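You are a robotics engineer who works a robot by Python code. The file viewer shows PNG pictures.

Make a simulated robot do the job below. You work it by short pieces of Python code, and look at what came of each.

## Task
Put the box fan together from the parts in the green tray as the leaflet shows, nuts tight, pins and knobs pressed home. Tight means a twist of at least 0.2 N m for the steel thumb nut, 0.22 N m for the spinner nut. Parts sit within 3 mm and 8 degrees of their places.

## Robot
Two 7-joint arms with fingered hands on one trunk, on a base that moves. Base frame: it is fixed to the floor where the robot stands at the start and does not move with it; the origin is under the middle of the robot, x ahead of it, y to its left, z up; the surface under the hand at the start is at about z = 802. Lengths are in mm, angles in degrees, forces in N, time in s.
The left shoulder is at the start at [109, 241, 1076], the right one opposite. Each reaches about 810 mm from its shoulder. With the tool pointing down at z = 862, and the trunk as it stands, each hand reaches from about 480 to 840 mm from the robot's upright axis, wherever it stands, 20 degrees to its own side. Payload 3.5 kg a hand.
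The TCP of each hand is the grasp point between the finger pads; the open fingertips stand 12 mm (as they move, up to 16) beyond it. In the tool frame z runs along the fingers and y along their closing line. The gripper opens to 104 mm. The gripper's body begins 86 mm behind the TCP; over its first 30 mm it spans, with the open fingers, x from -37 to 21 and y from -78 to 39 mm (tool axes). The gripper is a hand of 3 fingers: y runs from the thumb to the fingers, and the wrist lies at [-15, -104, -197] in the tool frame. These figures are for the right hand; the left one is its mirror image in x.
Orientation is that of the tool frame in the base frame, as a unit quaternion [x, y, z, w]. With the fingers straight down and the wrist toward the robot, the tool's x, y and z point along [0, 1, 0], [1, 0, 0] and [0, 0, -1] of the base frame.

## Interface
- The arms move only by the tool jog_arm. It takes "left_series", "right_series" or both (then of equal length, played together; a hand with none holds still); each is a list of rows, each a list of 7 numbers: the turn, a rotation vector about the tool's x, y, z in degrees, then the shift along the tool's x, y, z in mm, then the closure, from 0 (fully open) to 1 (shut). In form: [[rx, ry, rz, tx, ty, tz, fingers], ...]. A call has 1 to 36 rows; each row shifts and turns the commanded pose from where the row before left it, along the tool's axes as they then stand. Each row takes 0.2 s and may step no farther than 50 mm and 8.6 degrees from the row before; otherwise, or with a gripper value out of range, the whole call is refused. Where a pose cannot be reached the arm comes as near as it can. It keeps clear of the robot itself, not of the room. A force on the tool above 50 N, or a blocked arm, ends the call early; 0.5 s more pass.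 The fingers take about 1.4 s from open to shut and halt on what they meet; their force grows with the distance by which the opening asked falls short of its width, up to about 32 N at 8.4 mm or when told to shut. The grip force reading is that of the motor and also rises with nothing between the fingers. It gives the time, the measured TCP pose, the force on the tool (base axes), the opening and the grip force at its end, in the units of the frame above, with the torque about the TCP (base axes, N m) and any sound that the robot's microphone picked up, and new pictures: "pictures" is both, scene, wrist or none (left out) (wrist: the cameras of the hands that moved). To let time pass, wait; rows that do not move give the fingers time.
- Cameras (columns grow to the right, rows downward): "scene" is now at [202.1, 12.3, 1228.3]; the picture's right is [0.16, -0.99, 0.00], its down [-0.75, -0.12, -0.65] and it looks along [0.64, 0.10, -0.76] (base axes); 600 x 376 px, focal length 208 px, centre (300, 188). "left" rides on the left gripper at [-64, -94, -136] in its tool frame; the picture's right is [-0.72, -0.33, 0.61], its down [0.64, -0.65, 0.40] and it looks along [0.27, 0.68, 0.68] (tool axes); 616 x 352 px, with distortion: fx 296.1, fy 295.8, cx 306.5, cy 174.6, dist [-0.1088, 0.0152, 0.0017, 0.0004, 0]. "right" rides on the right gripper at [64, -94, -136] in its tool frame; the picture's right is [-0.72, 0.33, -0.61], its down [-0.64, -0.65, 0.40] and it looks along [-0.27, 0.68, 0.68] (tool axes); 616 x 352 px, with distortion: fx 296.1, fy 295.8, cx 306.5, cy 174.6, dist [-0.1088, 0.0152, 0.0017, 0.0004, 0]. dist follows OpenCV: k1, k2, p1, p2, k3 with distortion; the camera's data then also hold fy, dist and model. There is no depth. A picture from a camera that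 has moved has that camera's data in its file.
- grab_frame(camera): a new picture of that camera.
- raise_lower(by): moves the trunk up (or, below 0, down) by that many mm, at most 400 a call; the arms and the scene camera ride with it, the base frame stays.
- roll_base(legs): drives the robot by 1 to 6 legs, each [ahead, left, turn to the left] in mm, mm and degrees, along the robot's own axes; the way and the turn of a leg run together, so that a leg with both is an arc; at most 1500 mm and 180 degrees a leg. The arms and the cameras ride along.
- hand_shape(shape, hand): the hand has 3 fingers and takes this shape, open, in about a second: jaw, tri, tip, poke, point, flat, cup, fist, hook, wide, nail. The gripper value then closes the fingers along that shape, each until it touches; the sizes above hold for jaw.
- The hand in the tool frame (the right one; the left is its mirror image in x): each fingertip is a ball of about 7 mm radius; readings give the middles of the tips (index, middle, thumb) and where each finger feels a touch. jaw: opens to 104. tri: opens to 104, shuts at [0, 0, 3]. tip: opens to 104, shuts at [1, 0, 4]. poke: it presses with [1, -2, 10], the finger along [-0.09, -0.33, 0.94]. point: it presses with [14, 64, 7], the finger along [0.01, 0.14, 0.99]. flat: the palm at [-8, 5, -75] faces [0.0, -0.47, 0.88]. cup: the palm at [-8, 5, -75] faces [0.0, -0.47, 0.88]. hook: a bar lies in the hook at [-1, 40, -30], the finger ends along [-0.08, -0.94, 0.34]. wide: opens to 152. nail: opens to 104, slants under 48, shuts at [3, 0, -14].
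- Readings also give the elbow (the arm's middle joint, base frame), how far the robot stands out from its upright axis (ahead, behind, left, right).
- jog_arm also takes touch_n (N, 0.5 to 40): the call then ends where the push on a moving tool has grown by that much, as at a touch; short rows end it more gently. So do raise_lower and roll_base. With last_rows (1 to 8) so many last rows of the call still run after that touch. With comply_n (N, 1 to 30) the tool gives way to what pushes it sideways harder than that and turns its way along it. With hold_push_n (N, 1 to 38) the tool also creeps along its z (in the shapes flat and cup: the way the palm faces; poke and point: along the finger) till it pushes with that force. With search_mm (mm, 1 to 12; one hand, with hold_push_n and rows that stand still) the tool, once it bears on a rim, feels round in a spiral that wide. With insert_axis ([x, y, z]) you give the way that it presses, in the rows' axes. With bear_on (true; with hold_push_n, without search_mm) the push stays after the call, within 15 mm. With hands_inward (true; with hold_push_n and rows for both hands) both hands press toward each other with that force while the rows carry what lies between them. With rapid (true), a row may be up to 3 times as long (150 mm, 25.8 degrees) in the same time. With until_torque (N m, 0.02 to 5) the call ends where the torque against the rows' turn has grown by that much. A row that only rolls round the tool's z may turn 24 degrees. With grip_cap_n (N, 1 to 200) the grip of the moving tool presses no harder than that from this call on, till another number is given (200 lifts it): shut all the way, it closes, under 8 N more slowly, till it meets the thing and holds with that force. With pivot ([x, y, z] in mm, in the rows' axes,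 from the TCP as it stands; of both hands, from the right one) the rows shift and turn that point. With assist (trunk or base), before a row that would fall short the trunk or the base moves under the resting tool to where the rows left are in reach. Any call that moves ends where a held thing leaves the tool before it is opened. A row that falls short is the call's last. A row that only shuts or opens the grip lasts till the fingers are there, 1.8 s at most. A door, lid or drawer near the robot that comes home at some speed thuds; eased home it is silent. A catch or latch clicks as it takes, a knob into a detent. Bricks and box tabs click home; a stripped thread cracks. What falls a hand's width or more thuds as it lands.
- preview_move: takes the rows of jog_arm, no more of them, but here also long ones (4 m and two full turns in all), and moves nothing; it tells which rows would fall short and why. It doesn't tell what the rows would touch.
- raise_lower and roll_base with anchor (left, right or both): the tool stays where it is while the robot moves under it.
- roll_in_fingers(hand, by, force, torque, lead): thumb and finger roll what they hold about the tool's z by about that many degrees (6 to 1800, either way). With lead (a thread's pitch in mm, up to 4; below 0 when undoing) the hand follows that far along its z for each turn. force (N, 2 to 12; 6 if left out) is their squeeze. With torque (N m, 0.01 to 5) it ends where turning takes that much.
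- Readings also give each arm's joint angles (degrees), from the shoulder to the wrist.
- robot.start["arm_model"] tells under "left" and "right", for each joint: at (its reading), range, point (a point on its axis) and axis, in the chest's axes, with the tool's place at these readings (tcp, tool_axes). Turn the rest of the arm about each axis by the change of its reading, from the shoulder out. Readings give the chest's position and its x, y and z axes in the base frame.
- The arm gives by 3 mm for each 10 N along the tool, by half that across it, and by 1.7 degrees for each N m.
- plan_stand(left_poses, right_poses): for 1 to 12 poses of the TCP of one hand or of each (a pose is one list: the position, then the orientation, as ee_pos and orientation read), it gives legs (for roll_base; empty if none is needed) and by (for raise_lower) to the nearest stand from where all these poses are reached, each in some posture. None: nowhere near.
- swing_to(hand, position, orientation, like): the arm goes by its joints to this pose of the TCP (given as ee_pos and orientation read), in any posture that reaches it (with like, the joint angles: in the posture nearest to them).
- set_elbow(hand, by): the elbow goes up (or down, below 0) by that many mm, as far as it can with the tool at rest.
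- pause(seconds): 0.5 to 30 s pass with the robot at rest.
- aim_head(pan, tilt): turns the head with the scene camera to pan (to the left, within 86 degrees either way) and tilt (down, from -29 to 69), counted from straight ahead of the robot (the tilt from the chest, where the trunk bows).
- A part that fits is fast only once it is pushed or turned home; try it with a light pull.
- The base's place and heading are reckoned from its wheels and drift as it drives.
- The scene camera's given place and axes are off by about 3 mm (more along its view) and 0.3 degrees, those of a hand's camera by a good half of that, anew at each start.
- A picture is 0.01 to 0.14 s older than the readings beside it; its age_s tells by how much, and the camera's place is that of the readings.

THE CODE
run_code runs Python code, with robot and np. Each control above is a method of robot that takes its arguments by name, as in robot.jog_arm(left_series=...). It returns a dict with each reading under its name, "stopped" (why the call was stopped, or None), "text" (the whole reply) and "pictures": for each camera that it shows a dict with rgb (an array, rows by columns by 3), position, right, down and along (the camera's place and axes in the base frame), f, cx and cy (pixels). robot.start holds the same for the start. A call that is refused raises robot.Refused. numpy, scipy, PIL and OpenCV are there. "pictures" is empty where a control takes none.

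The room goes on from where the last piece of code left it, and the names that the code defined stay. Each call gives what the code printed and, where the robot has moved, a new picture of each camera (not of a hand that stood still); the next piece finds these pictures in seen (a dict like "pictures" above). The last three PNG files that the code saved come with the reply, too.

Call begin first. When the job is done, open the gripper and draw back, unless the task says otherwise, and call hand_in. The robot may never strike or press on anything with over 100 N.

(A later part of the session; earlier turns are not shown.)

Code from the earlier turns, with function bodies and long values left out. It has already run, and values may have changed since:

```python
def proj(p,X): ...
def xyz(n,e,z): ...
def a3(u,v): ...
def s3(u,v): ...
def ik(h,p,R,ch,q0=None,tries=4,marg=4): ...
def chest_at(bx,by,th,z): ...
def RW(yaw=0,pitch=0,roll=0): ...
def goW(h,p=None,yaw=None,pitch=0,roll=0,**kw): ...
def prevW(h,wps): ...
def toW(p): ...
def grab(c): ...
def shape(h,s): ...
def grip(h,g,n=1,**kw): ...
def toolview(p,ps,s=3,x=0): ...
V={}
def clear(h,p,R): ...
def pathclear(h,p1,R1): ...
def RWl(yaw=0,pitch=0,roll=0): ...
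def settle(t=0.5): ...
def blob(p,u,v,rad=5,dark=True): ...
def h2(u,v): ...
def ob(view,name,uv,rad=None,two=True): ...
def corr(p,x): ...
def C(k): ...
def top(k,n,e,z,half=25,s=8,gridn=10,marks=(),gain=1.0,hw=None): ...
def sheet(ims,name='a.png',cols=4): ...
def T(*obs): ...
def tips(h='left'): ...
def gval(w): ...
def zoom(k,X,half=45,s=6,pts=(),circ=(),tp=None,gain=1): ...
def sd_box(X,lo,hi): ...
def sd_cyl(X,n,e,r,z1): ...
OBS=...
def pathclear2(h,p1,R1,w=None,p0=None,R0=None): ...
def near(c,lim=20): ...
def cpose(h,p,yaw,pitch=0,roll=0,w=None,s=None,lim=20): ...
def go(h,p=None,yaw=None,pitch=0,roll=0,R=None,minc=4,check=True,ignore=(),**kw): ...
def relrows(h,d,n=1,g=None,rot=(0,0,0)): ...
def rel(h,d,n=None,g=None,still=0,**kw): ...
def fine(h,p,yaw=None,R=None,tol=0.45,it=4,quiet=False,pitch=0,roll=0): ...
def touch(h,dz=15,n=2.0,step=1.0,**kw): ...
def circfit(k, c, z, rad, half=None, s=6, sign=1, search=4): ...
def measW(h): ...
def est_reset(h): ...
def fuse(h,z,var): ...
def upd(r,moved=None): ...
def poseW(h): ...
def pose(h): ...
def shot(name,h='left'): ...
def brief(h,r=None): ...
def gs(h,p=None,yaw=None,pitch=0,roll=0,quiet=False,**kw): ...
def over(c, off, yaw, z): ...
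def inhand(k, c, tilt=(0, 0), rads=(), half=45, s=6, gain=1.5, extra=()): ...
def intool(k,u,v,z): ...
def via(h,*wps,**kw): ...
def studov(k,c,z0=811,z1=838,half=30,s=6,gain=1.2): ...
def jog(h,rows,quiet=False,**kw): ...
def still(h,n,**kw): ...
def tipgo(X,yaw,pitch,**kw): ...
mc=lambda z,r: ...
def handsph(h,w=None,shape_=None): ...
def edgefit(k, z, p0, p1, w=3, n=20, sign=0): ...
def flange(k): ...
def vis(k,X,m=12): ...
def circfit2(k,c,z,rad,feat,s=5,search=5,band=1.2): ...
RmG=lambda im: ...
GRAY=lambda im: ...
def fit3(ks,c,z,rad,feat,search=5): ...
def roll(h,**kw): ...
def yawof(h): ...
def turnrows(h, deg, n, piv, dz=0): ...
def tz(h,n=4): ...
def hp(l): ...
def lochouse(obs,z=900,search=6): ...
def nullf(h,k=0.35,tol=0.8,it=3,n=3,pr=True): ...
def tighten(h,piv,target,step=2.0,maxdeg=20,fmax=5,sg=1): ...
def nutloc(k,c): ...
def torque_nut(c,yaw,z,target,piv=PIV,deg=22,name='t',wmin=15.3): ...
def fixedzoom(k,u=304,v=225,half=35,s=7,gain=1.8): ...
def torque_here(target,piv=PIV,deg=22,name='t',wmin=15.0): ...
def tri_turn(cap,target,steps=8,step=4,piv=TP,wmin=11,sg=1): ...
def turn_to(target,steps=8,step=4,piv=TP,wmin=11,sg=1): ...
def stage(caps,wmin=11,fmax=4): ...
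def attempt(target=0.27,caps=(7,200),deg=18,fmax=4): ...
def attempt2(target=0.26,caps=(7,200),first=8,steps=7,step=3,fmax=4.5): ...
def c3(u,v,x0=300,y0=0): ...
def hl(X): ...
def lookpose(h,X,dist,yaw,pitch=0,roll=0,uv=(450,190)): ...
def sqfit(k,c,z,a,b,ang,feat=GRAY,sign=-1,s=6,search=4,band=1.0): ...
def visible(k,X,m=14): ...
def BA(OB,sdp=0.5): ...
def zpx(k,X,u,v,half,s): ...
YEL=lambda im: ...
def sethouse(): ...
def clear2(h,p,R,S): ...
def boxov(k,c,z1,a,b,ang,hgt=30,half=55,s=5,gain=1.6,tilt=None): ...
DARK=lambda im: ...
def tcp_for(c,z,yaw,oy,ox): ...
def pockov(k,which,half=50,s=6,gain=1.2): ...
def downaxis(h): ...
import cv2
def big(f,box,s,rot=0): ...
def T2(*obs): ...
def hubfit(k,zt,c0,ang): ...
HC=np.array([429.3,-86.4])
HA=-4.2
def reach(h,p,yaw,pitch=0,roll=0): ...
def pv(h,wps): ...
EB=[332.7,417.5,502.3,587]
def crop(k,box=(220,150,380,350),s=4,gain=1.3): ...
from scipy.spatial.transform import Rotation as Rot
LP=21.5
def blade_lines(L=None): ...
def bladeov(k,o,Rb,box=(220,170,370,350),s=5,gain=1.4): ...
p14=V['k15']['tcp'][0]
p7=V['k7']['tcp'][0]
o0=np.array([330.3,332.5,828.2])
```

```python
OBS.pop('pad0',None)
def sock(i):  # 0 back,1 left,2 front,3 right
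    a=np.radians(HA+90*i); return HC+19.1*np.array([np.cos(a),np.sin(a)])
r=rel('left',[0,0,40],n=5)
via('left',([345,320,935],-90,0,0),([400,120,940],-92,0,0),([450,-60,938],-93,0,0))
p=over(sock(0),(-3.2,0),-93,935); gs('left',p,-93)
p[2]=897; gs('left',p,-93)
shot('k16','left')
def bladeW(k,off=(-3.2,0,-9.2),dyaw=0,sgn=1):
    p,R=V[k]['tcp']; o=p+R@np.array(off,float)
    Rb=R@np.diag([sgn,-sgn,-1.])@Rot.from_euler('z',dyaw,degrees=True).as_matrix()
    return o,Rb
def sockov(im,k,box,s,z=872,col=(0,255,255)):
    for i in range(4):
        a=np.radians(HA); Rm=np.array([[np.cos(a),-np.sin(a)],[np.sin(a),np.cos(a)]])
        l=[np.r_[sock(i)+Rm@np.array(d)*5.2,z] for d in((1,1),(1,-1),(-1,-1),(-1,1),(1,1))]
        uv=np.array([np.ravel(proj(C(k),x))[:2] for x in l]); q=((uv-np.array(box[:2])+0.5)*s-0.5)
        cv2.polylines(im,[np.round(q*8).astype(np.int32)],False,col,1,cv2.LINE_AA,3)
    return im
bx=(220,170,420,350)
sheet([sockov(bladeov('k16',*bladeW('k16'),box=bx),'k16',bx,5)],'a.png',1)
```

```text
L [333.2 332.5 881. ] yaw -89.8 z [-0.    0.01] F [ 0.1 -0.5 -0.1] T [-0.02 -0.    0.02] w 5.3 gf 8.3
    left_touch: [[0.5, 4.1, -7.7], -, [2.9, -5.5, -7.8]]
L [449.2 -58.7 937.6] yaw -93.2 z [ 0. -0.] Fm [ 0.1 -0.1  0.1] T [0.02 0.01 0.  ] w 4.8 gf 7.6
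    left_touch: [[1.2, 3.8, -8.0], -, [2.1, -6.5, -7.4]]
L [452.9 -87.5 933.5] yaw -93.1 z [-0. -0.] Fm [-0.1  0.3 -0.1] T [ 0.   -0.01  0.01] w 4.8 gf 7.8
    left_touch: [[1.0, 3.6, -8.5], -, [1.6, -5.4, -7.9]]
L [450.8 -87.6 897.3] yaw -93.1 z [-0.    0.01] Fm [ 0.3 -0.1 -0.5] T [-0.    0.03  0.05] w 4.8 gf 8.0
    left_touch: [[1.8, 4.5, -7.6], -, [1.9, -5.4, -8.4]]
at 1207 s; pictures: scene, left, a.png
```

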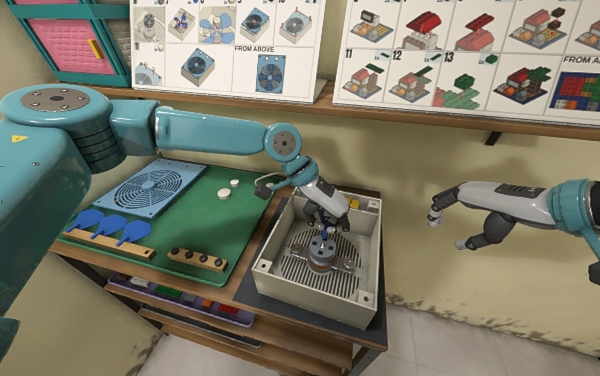

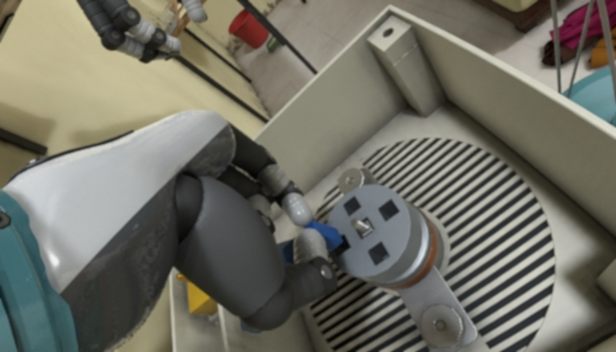

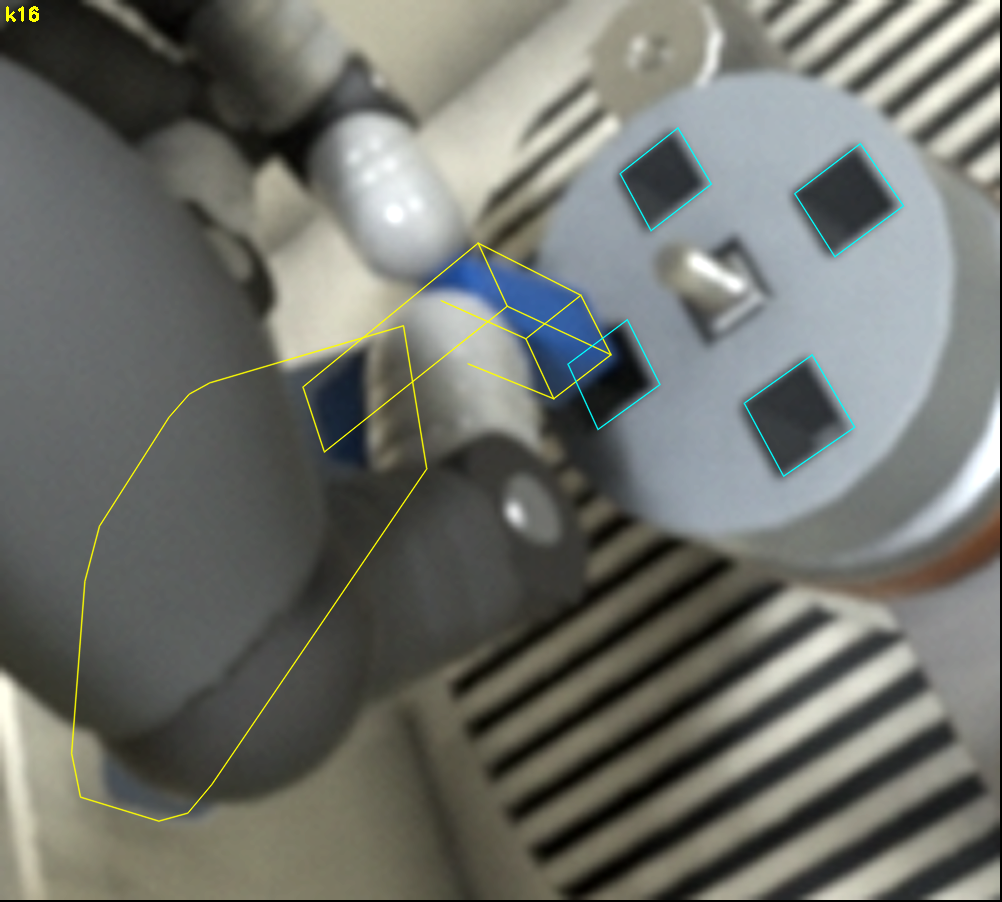

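```python
def blade_lines(L=None):
    L=L or LP; a=4.65
    top=[(-a,-a,0),(24.3,-a,0),(24.3,a,0),(-a,a,0),(-a,-a,0)]
    bot=[(-a,-a,-L),(a,-a,-L),(a,a,-L),(-a,a,-L),(-a,-a,-L)]
    ls=[top,bot]+[[(x,y,0),(x,y,-L)] for x,y in((-a,-a),(-a,a))]+[[(a,y,-4),(a,y,-L)] for y in (-a,a)]
    zz=lambda y:-8.8+0.315*y
    ls.append([(x,y,zz(y)) for x,y in ((15.3,11.6),(52,31),(56,32.4),(61,31.5),(75,22),(79,17),(79.5,13),(79.5,-12),(76,-20),(61,-30),(56.5,-31.2),(52,-30),(15.3,-11.6),(15.3,11.6))])
    return [np.array(l,float) for l in ls]
def bladeW(k,off=(-2.6,0,-9.2),sag=0,dyaw=0,rol=0,sgn=1):
    p,R=V[k]['tcp']; o=p+R@np.array(off,float)
    Rb=R@np.diag([sgn,-sgn,-1.])@Rot.from_euler('zyx',[dyaw,sag,rol],degrees=True).as_matrix()
    return o,Rb
bx=(220,190,360,350)
ims=[bladeov('k5',o0+[0.8,0,0],np.eye(3),box=bx,s=4,gain=1.6)]+[bladeov('k16',*bladeW('k16',sag=s_),box=bx,s=4,gain=1.8) for s_ in (5,8)]
sheet(ims,'a.png',3)
sheet([bladeov('k16',*bladeW('k16',sag=s_),box=(275,205,365,275),s=10,gain=1.8) for s_ in (5,8)],'b.png',2)
```

```text
at 1207 s; pictures: a.png, b.png
```

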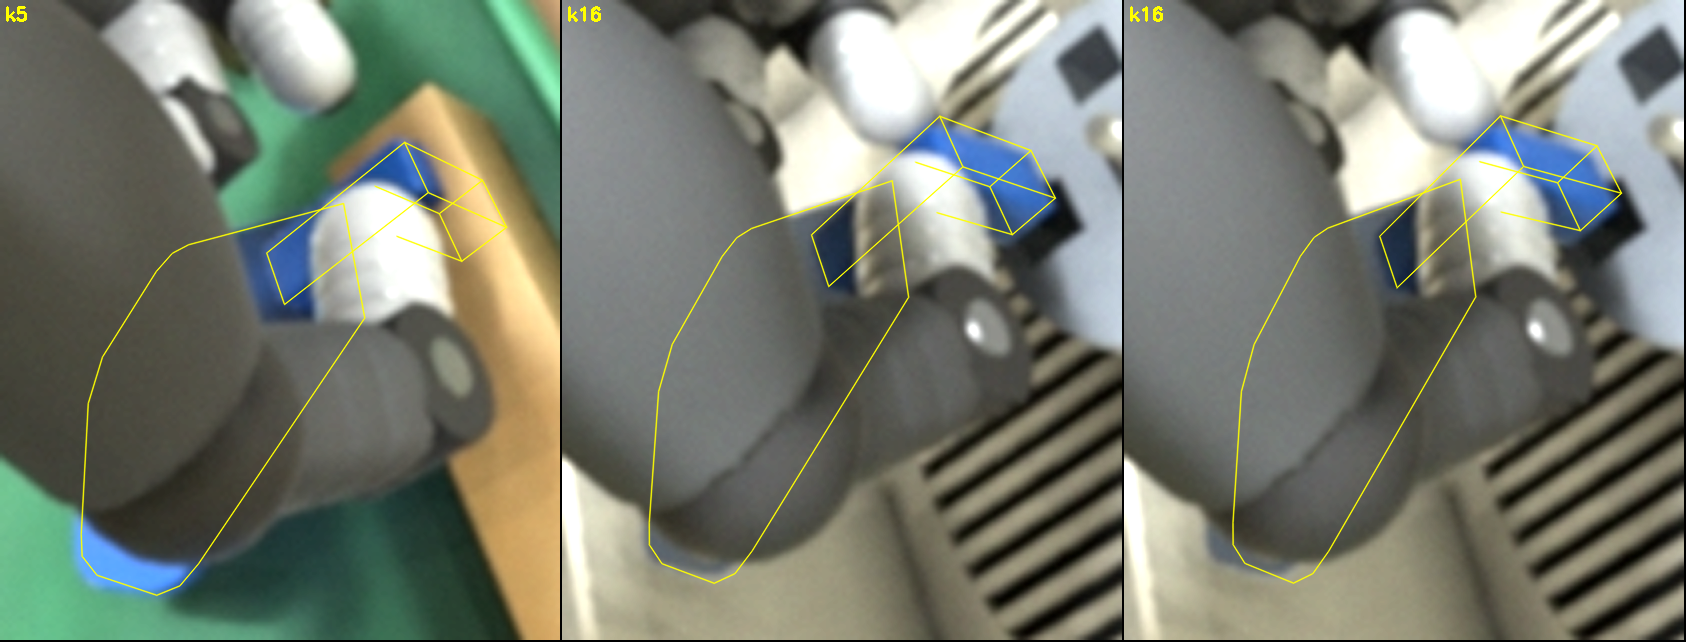

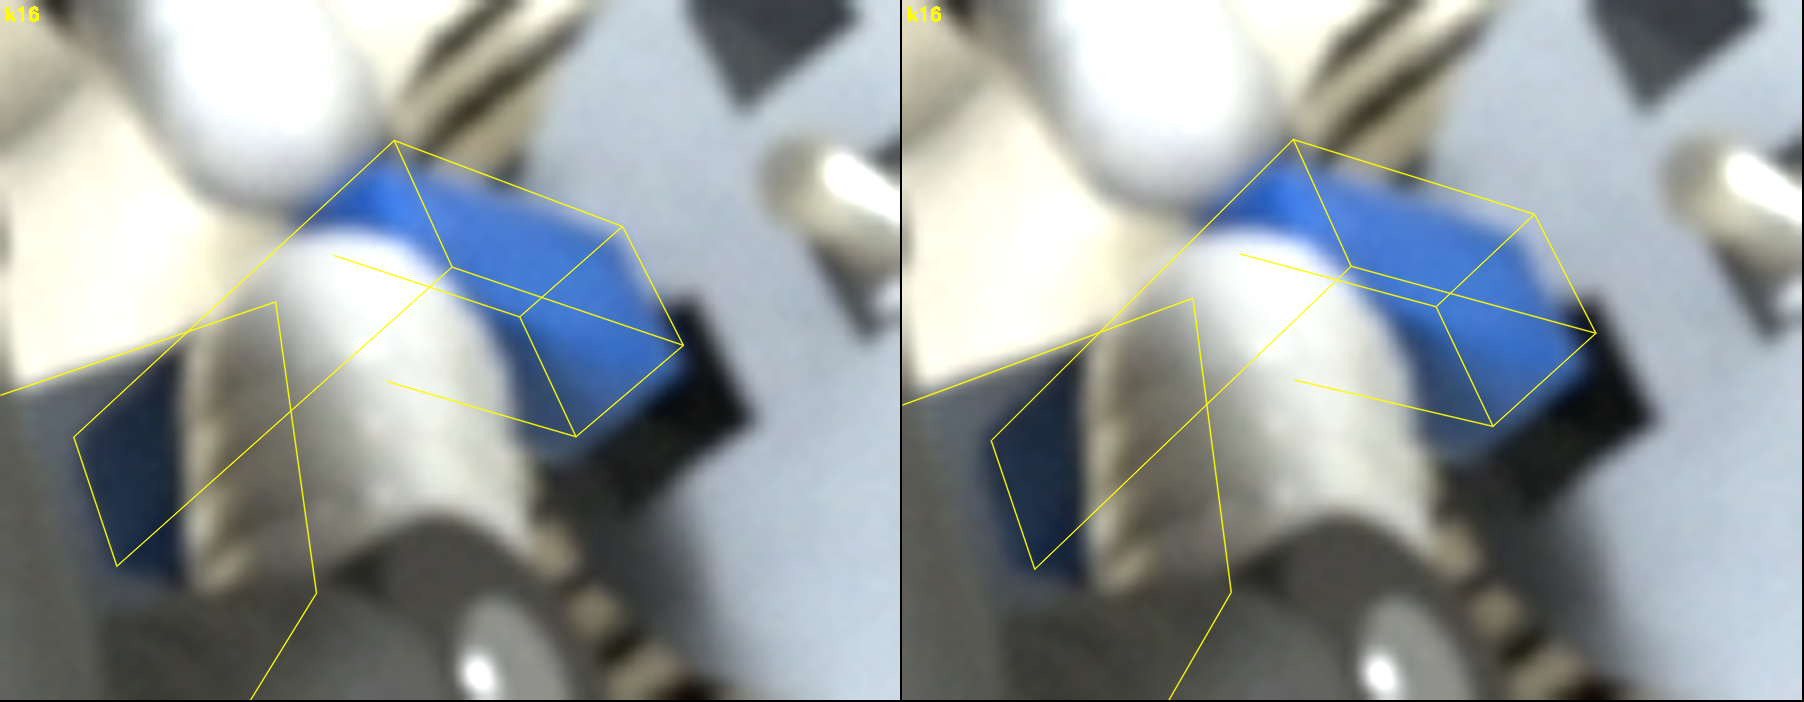

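```python
def tcp_pt(X,tp,yaw,pitch=0,roll=0): return np.array(X,float)-RWl(yaw,pitch,roll)@np.array(tp,float)
TP=(-4.3,-0.9,12.4)
p=tcp_pt(np.r_[sock(0),876],TP,-93.5,0,5); print(p)
gs('left',p+[0,0,5],-93.5,0,5,ignore=('hubm',),quiet=True)
gs('left',p,-93.5,0,5,ignore=('hubm',))
shot('k17','left')
bx=(275,205,375,285)
im=sockov(bladeov('k17',*bladeW('k17',off=(-2.4,-0.9,-9),sag=5),box=bx,s=9,gain=1.6),'k17',bx,9)
sheet([im,bladeov('k17',*bladeW('k17',off=(-2.4,-0.9,-9),sag=5),box=(220,190,360,350),s=4,gain=1.8)],'a.png',2)
```

```text
[451.49 -88.89 888.73]
L [451.4 -89.1 889.2] yaw -93.8 z [ 0.08 -0.01] Fm [-0.1  0.2 -0.4] T [ 0.   -0.01  0.03] w 4.8 gf 8.0
    left_touch: [[1.2, 3.6, -7.8], -, [2.8, -4.8, -8.6]]
at 1209 s; pictures: scene, left, a.png
```

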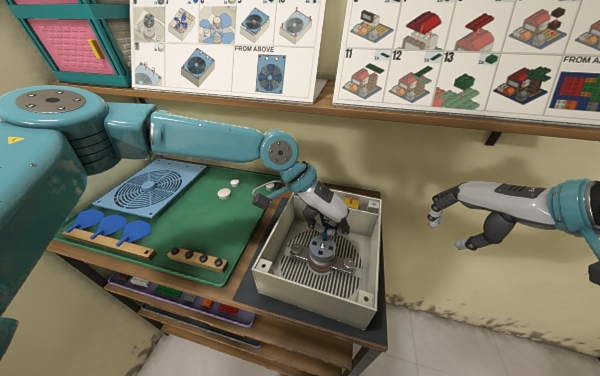

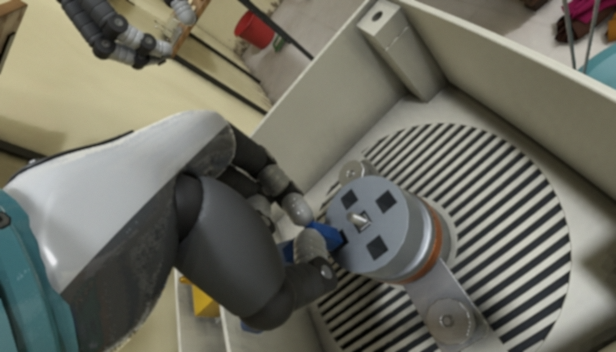

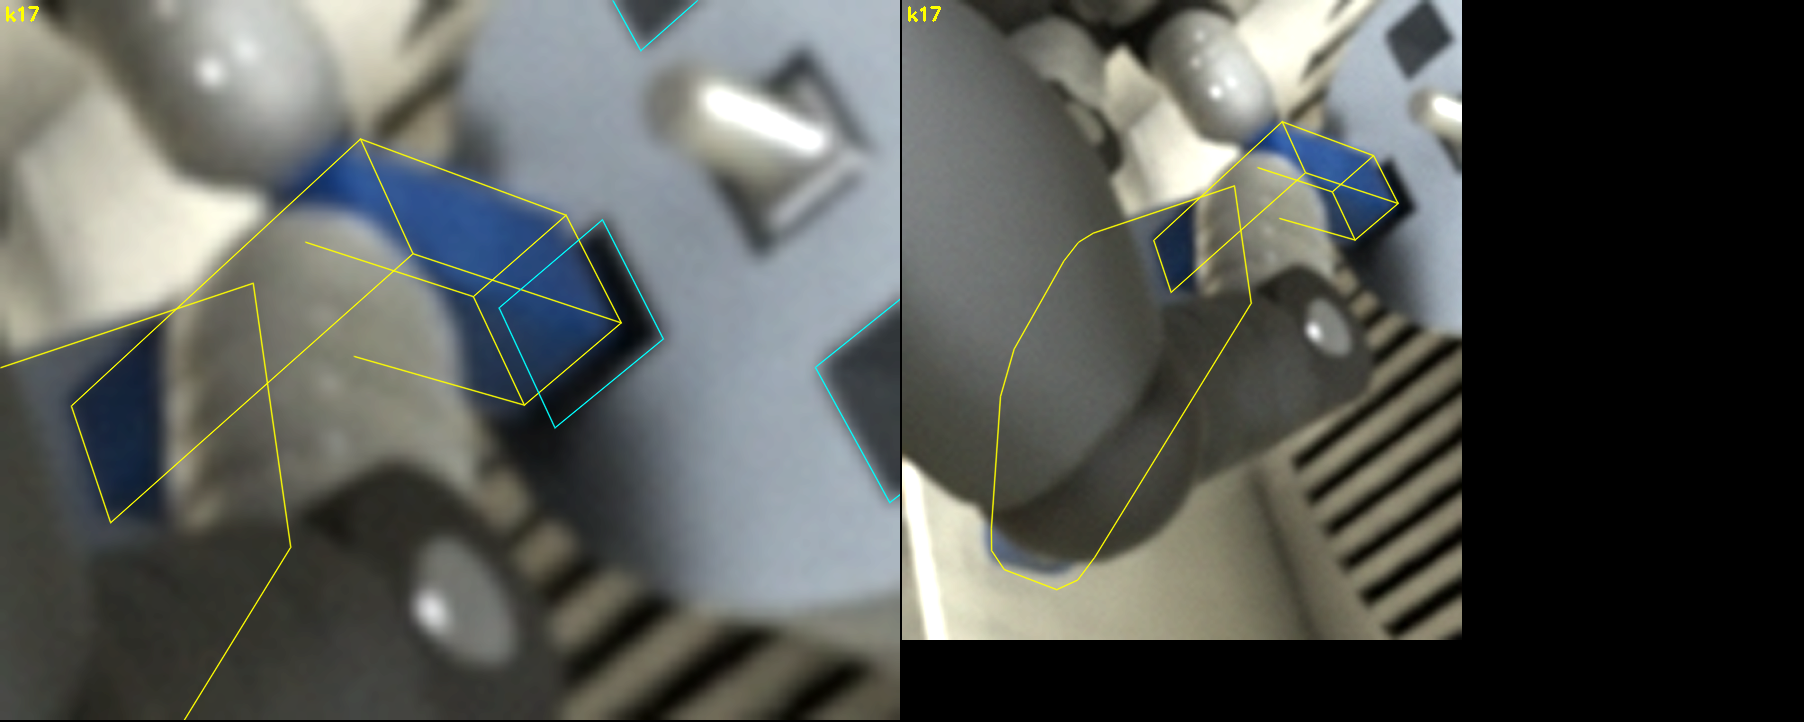

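```python
r=rel('left',[-0.6,0,0],n=1,still=1)
r=touch('left',dz=9,n=1.2,step=0.7); print(r['stopped'])
r=still('left',3)
shot('k18','left')
def chk(k,**kw):
    bx=(275,205,375,285)
    im=sockov(bladeov(k,*bladeW(k,**kw),box=bx,s=8,gain=1.6),k,bx,8)
    sheet([im,bladeov(k,*bladeW(k,**kw),box=(200,190,420,350),s=4,gain=1.6)],'a.png',2)
chk('k18',off=(-1.8,-0.9,-9),sag=5)
```

```text
L [450.8 -88.7 889.1] yaw -93.8 z [ 0.08 -0.01] F [-0.2 -0.  -0.2] T [-0.    0.03 -0.01] w 4.8 gf 7.7
    left_touch: [[0.8, 3.8, -7.2], -, [1.9, -5.9, -7.3]]
L [450.7 -88.9 880.2] yaw -93.7 z [ 0.08 -0.01] F [ 1.  -0.1 -0.3] T [-0.05 -0.02  0.  ] w 4.8 gf 8.1
    left_touch: [[0.9, 3.6, -7.2], -, [2.1, -6.4, -7.7]]
None
L [450.7 -88.9 880.2] yaw -93.7 z [ 0.08 -0.01] Fm [ 0.3 -0.1 -0.1] T [ 0.01 -0.01  0.01] w 4.8 gf 7.7
    left_touch: [[0.6, 4.1, -7.7], -, [1.8, -5.1, -7.8]]
at 1213 s; pictures: scene, left, a.png
```

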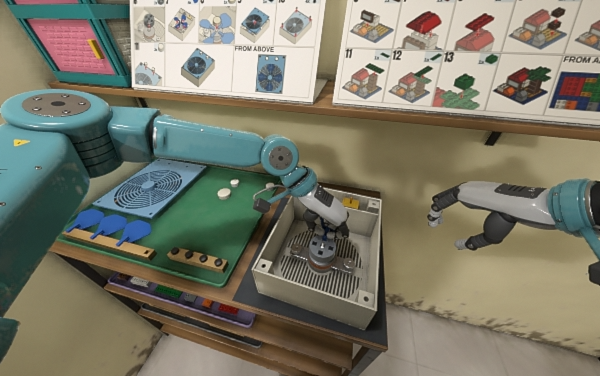

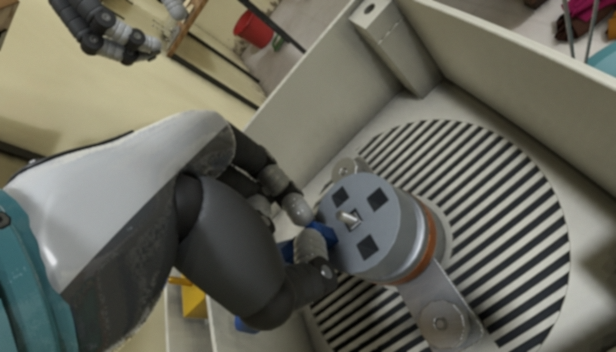

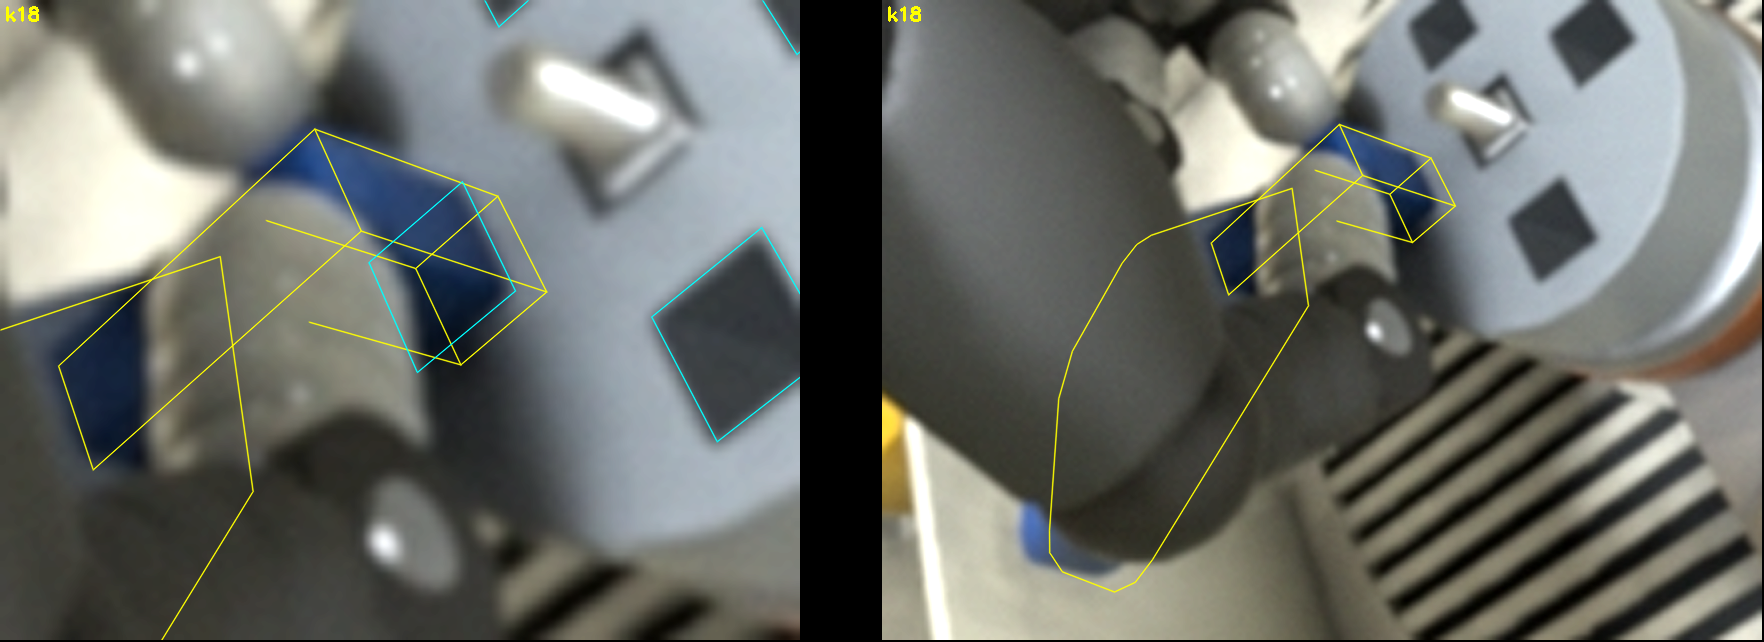

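```python
r=rel('left',[0.5,0,0],n=1)
r=touch('left',dz=16,n=2.0,step=0.8); print(r['stopped'])
r=still('left',3)
shot('k19','left'); chk('k19',off=(-1.8,-0.9,-9),sag=5)
```

```text
L [450.7 -88.7 880.8] yaw -93.8 z [ 0.08 -0.01] F [ 0.8 -0.2  0.1] T [-0.03 -0.03  0.  ] w 4.8 gf 7.7
    left_touch: [[1.5, 3.9, -8.2], -, [1.4, -6.1, -7.7]]
L [450.7 -89.  867.6] yaw -93.8 z [ 0.08 -0.01] F [0.8 0.1 1.6] T [ 0.02  0.01 -0.02] w 4.8 gf 8.3 STOP stopped in row 19 (left hand): the force on the tool changed by as much as 
    left_touch: [[0.9, 3.9, -8.2], -, [1.2, -6.2, -7.5]]
stopped in row 19 (left hand): the force on the tool changed by as much as was asked; the commanded pose now lies on the row's line, as far along as the tool got
L [450.7 -89.  867.6] yaw -93.8 z [ 0.08 -0.01] Fm [0.3 0.2 0.3] T [ 0.02 -0.02 -0.04] w 4.8 gf 8.0
    left_touch: [[1.5, 4.0, -8.7], -, [1.3, -5.8, -7.2]]
at 1219 s; pictures: scene, left, a.png
```

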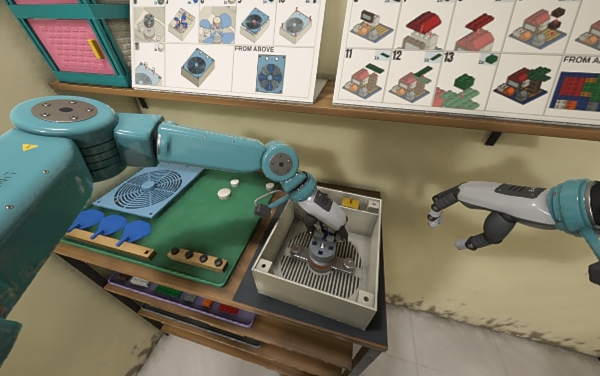

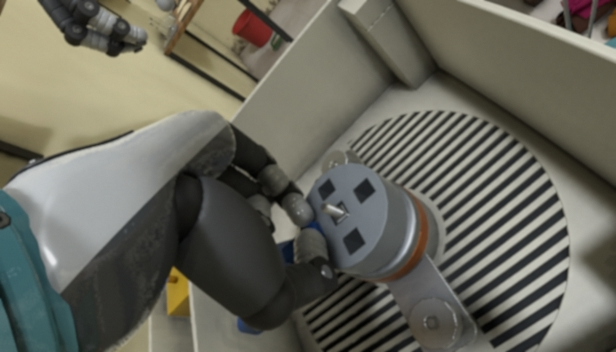

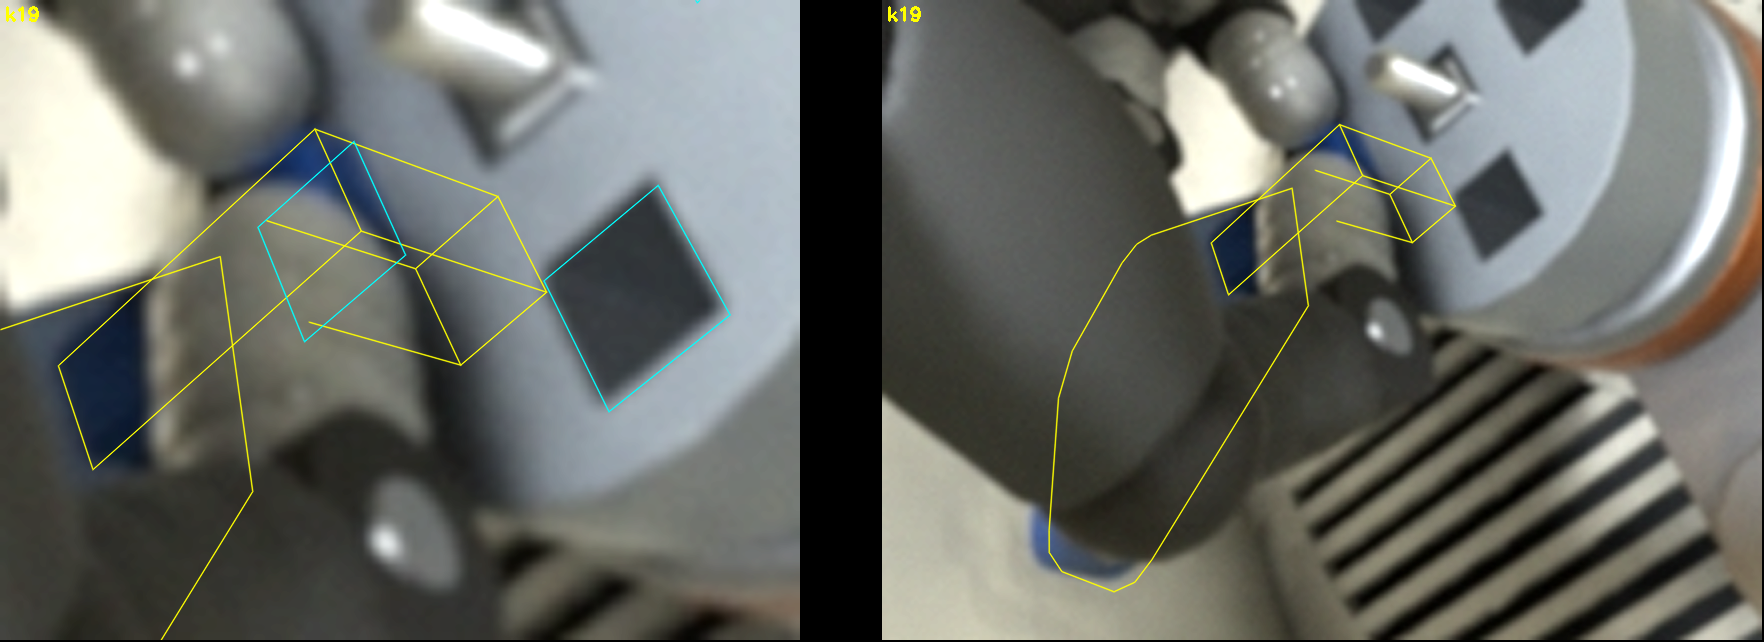

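```python
r=still('left',4,hold_push_n=3)
r=jog('left',[[0,0,0,0,0,0,gval(w)] for w in (10,14,17,17)])
r=rel('left',[0,0,12],n=3,touch_n=3); print(r['stopped'])
r=rel('left',[0,0,45],n=3)
p=lookpose('left',np.r_[sock(0)+[25,0],872],205,-50); 
gs('left',p,-50); shot('k20','left')
def Rz(a): return Rot.from_euler('z',a,degrees=True).as_matrix()
def hubchk(k,idx,name='a.png'):
    uv=np.ravel(proj(C(k),np.r_[HC,872]))[:2].astype(int)
    bx=(max(0,uv[0]-165),max(0,uv[1]-165),min(616,uv[0]+165),min(352,uv[1]+165)); s=3
    im=crop(k,bx,s,1.2).copy()
    for i in idx:
        for l in blade_lines()[:1]+blade_lines()[-1:]:
            q=np.array([np.ravel(proj(C(k),np.r_[sock(i),876.3]+Rz(HA+90*i)@x))[:2] for x in l]); q=((q-np.array(bx[:2])+0.5)*s-0.5)
            cv2.polylines(im,[np.round(q*8).astype(np.int32)],False,(255,255,0),1,cv2.LINE_AA,3)
    sheet([sockov(im,k,bx,s)],name,1)
hubchk('k20',[0])
```

```text
L [450.4 -89.4 867.2] yaw -93.8 z [ 0.08 -0.01] Fm [0.6 0.2 2.2] T [ 0.   -0.03  0.01] w 5.4 gf 7.9
    left_touch: [[1.2, 4.5, -8.2], -, [2.0, -6.2, -6.9]]
L [450.2 -89.3 866.6] yaw -93.8 z [ 0.08 -0.01] Fm [ 0.5 -0.   0.8] T [-0.03  0.01 -0.01] w 18.2 gf 0.1
L [450.1 -89.3 878.5] yaw -93.7 z [ 0.08 -0.01] F [0.4 0.5 1. ] T [-0.05 -0.02 -0.01] w 18.4 gf 0.0
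None
L [449.8 -89.2 923. ] yaw -93.8 z [ 0.08 -0.01] F [ 0.4  0.1 -0.1] T [0.03 0.05 0.  ] w 18.4 gf 0.0
L [533.1 -44.9 920.9] yaw -50.0 z [0. 0.] Fm [-0.   0.2 -0.2] T [ 0.01  0.04 -0.03] w 18.4 gf 0.1
at 1226 s; pictures: scene, left, a.png
```

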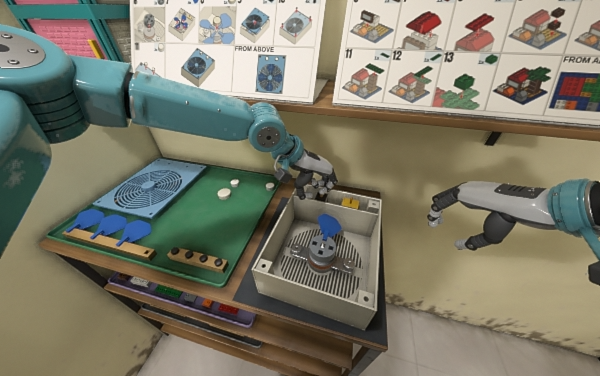

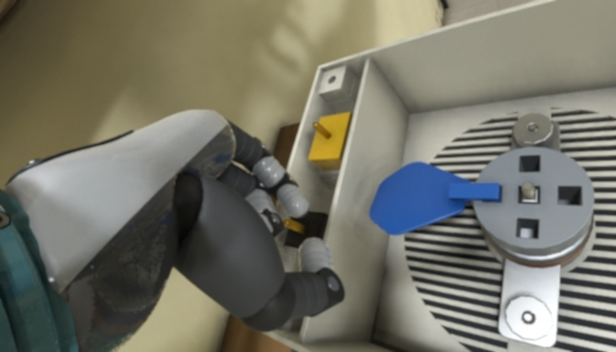

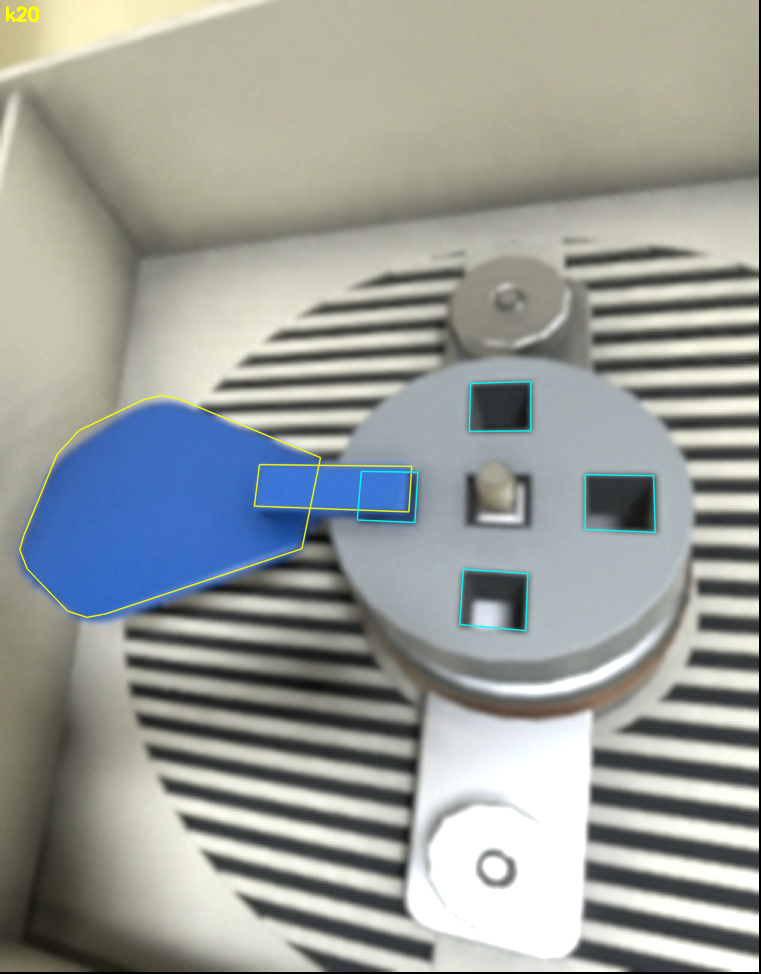

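```python
OBS['bl0']=('h',(14,-32,850),(99,33,878))
via('left',([480,60,945],-30,0,0),([380,380,930],0,0,0))
def lookblade(i,yaws=(5,-40)):
    ks=[]
    for j,yaw in enumerate(yaws):
        p=lookpose('left',np.array([345,EB[i],828.]),200,yaw)
        gs('left',p,yaw,quiet=True); shot('kb%d%d'%(i,j),'left'); ks.append('kb%d%d'%(i,j))
    mk=[(325.6,EB[i]+4.65),(325.6,EB[i]-4.65),(354.5,EB[i]+4.65),(354.5,EB[i]-4.65)]
    sheet([top(k,345,EB[i],828.2,half=30,s=9,gain=1.4,marks=mk) for k in ks],'a.png',len(ks))
lookblade(1)
```

```text
L [382.5 381.7 933.9] yaw -0.3 z [-0.    0.01] Fm [ 0.  -0.3 -0.2] T [-0.02 -0.    0.02] w 18.4 gf 0.0
at 1235 s; pictures: scene, left, a.png
```

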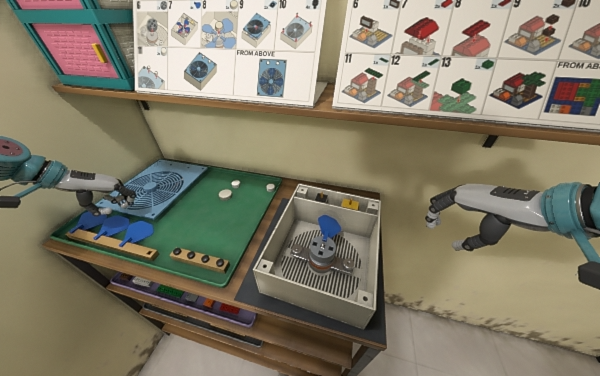

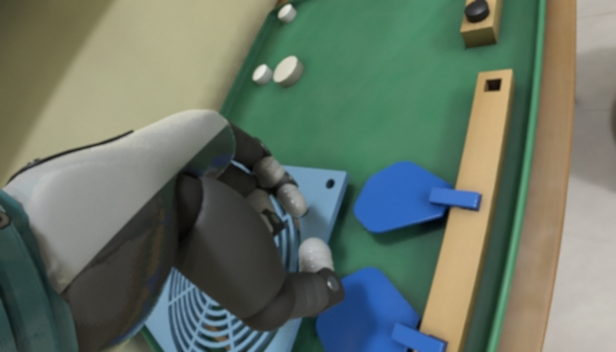

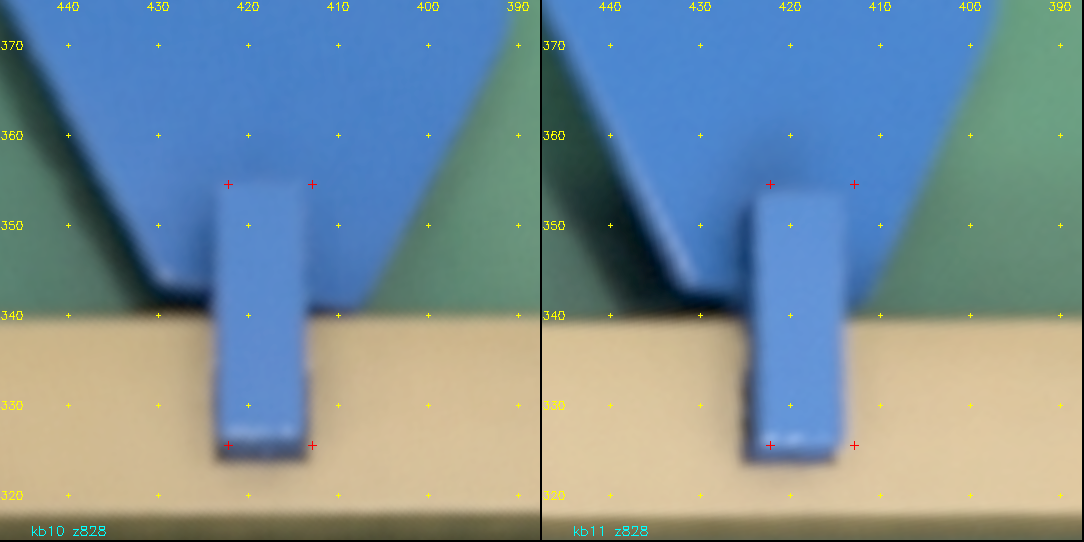

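```python
EB[1]=418.7
def pinchblade(i,yaw,npinch=331.3,dy=0.0):
    sg=1 if yaw<0 else -1
    r=grip('left',gval(17),grip_cap_n=5)
    p=over([npinch,EB[i]],(-2.2,-0.3+dy),yaw,860)
    gs('left',p,yaw,quiet=True)
    p[2]=826; gs('left',p+[0,0,6],yaw,ignore=('rack','pad%d'%i),quiet=True); gs('left',p,yaw,ignore=('rack','pad%d'%i))
    shot('pb%da'%i,'left')
    r=touch('left',dz=13,n=1.5,step=0.8)
    if not r['stopped'] or poseW('left')[0][2]>818.5: raise RuntimeError('odd touch')
    r=still('left',3,hold_push_n=2)
    r=jog('left',[[0,0,0,0,0,0,1]]*5,grip_cap_n=5,hold_push_n=1.5)
    r=still('left',3); shot('pb%db'%i,'left')
    sheet([crop(k,(220,170,420,350),4) for k in ('pb%da'%i,'pb%db'%i)],'a.png',2)
    return r
gs('left',[350,430,880],-70,quiet=True)
r=pinchblade(1,-90)
```

```text
L [349.2 430.5 880.9] yaw -69.9 z [ 0. -0.] Fm [-0.3  0.  -0.1] T [-0.01  0.03 -0.04] w 18.4 gf 0.0
L [333.6 418.3 826.2] yaw -90.1 z [0. 0.] Fm [ 0.   0.3 -0.2] T [-0.01  0.02 -0.02] w 18.4 gf 0.1
L [333.7 418.2 815.8] yaw -90.1 z [0. 0.] F [ 0.3 -0.7  1.5] T [-0.01  0.01  0.01] w 18.3 gf 0.1 STOP stopped in row 16 (left hand): the force on the tool changed by as much as 
    left_touch: [[-6.7, 12.0, -6.8], -, -]
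L [333.7 418.2 815.6] yaw -90.1 z [0. 0.] Fm [ 0.1 -0.1  1.3] T [-0.02  0.02  0.01] w 18.1 gf 0.0
    left_touch: [[-6.3, 12.9, -6.9], -, -]
L [333.8 417.9 816.2] yaw -90.1 z [0.   0.01] Fm [ 0.1 -2.4  1.5] T [ 0.03 -0.02  0.01] w 6.0 gf 4.7
    left_touch: [[-1.3, 3.9, -9.3], -, [-0.9, -6.1, -10.0]]
L [333.8 417.9 816.2] yaw -90.1 z [0.   0.01] Fm [-0.2 -2.9  1.5] T [0.01 0.   0.  ] w 6.0 gf 4.7
    left_touch: [[-1.5, 4.2, -8.9], -, [-0.9, -5.9, -9.6]]
at 1248 s; pictures: scene, left, a.png
```

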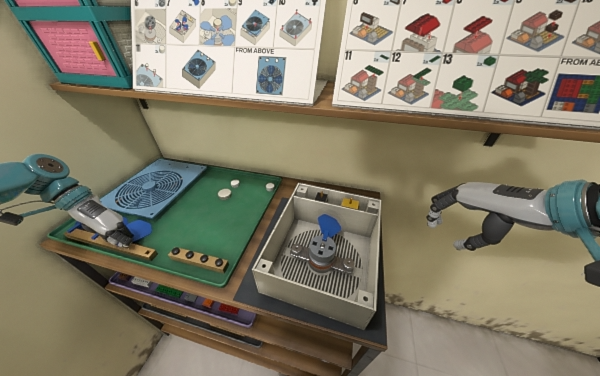

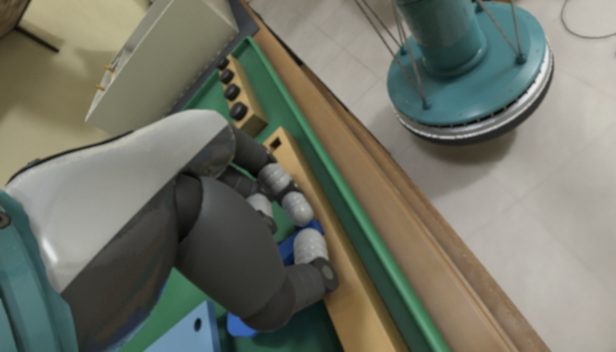

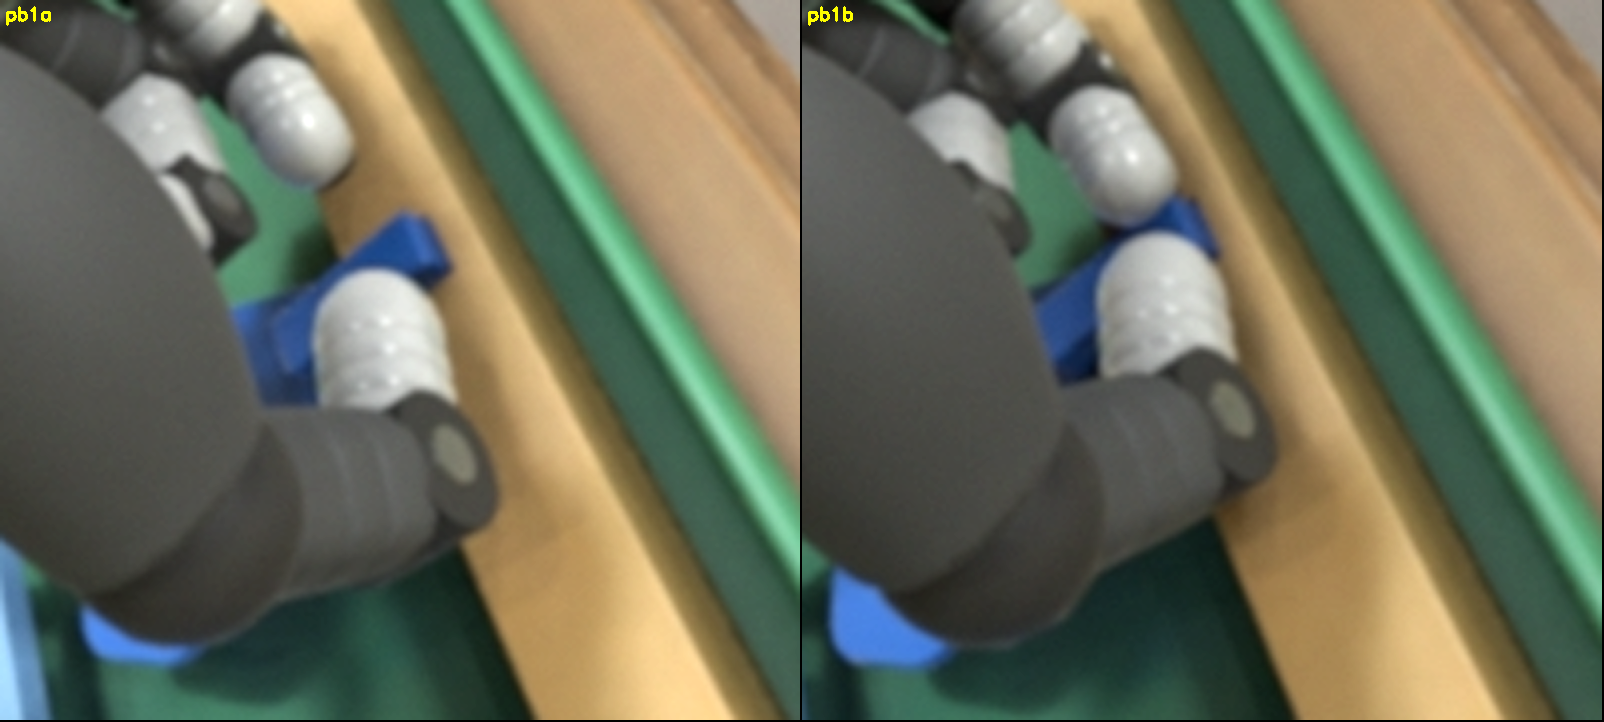

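```python
def liftblade(i,side):
    r=rel('left',[0,side,0.3],n=1,still=3)
    r=rel('left',[0,0,3],n=3,still=2)
    r=grip('left',1,grip_cap_n=8); r=still('left',2); shot('pb%dc'%i,'left')
    if r['left_grip_width']<3: raise RuntimeError('lost')
    r=rel('left',[0,0,8],n=6,still=2); shot('pb%dd'%i,'left')
    r=rel('left',[0,0,14],n=10,still=3); shot('pb%de'%i,'left')
    sheet([crop(k,(220,170,420,350),3) for k in ('pb%dc'%i,'pb%dd'%i,'pb%de'%i)],'a.png',3)
liftblade(1,-1.1)
```

```text
L [333.5 417.  816.4] yaw -90.0 z [-0.    0.01] Fm [-0.8 -0.5  2.6] T [0.03 0.01 0.03] w 6.0 gf 4.2
    left_touch: [[-1.4, 3.3, -9.1], -, [-0.8, -7.0, -10.0]]
L [333.7 417.1 819.3] yaw -90.1 z [-0.  0.] Fm [ 0.3 -1.3 -0.5] T [0.03 0.01 0.03] w 5.4 gf 5.0
    left_touch: [[0.0, 3.4, -8.1], -, [0.9, -6.9, -9.5]]
L [333.7 417.1 819.3] yaw -90.1 z [-0.  0.] Fm [ 0.5 -2.   0. ] T [ 0.06  0.03 -0.03] w 4.7 gf 7.9
    left_touch: [[-0.2, 3.0, -8.1], -, [0.5, -7.5, -7.7]]
L [333.7 417.1 819.3] yaw -90.1 z [-0.  0.] Fm [ 0.1 -1.8  0.8] T [-0.01  0.04 -0.02] w 4.5 gf 8.0
    left_touch: [[-0.6, 3.8, -7.9], -, [0.2, -6.8, -6.5]]
L [333.7 416.9 826.9] yaw -90.1 z [-0.  0.] Fm [ 0.5  0.1 -0.7] T [ 0.03  0.   -0.02] w 3.8 gf 7.9
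    left_touch: [[-0.3, 3.0, -7.6], -, [-0.2, -7.2, -7.0]]
L [333.6 416.6 840.4] yaw -90.1 z [-0.  0.] Fm [ 0.1 -0.4 -0.2] T [-0.01 -0.02 -0.02] w 3.8 gf 7.7
    left_touch: [[0.2, 2.4, -7.5], -, [0.8, -7.9, -7.4]]
at 1256 s; pictures: scene, left, a.png
```

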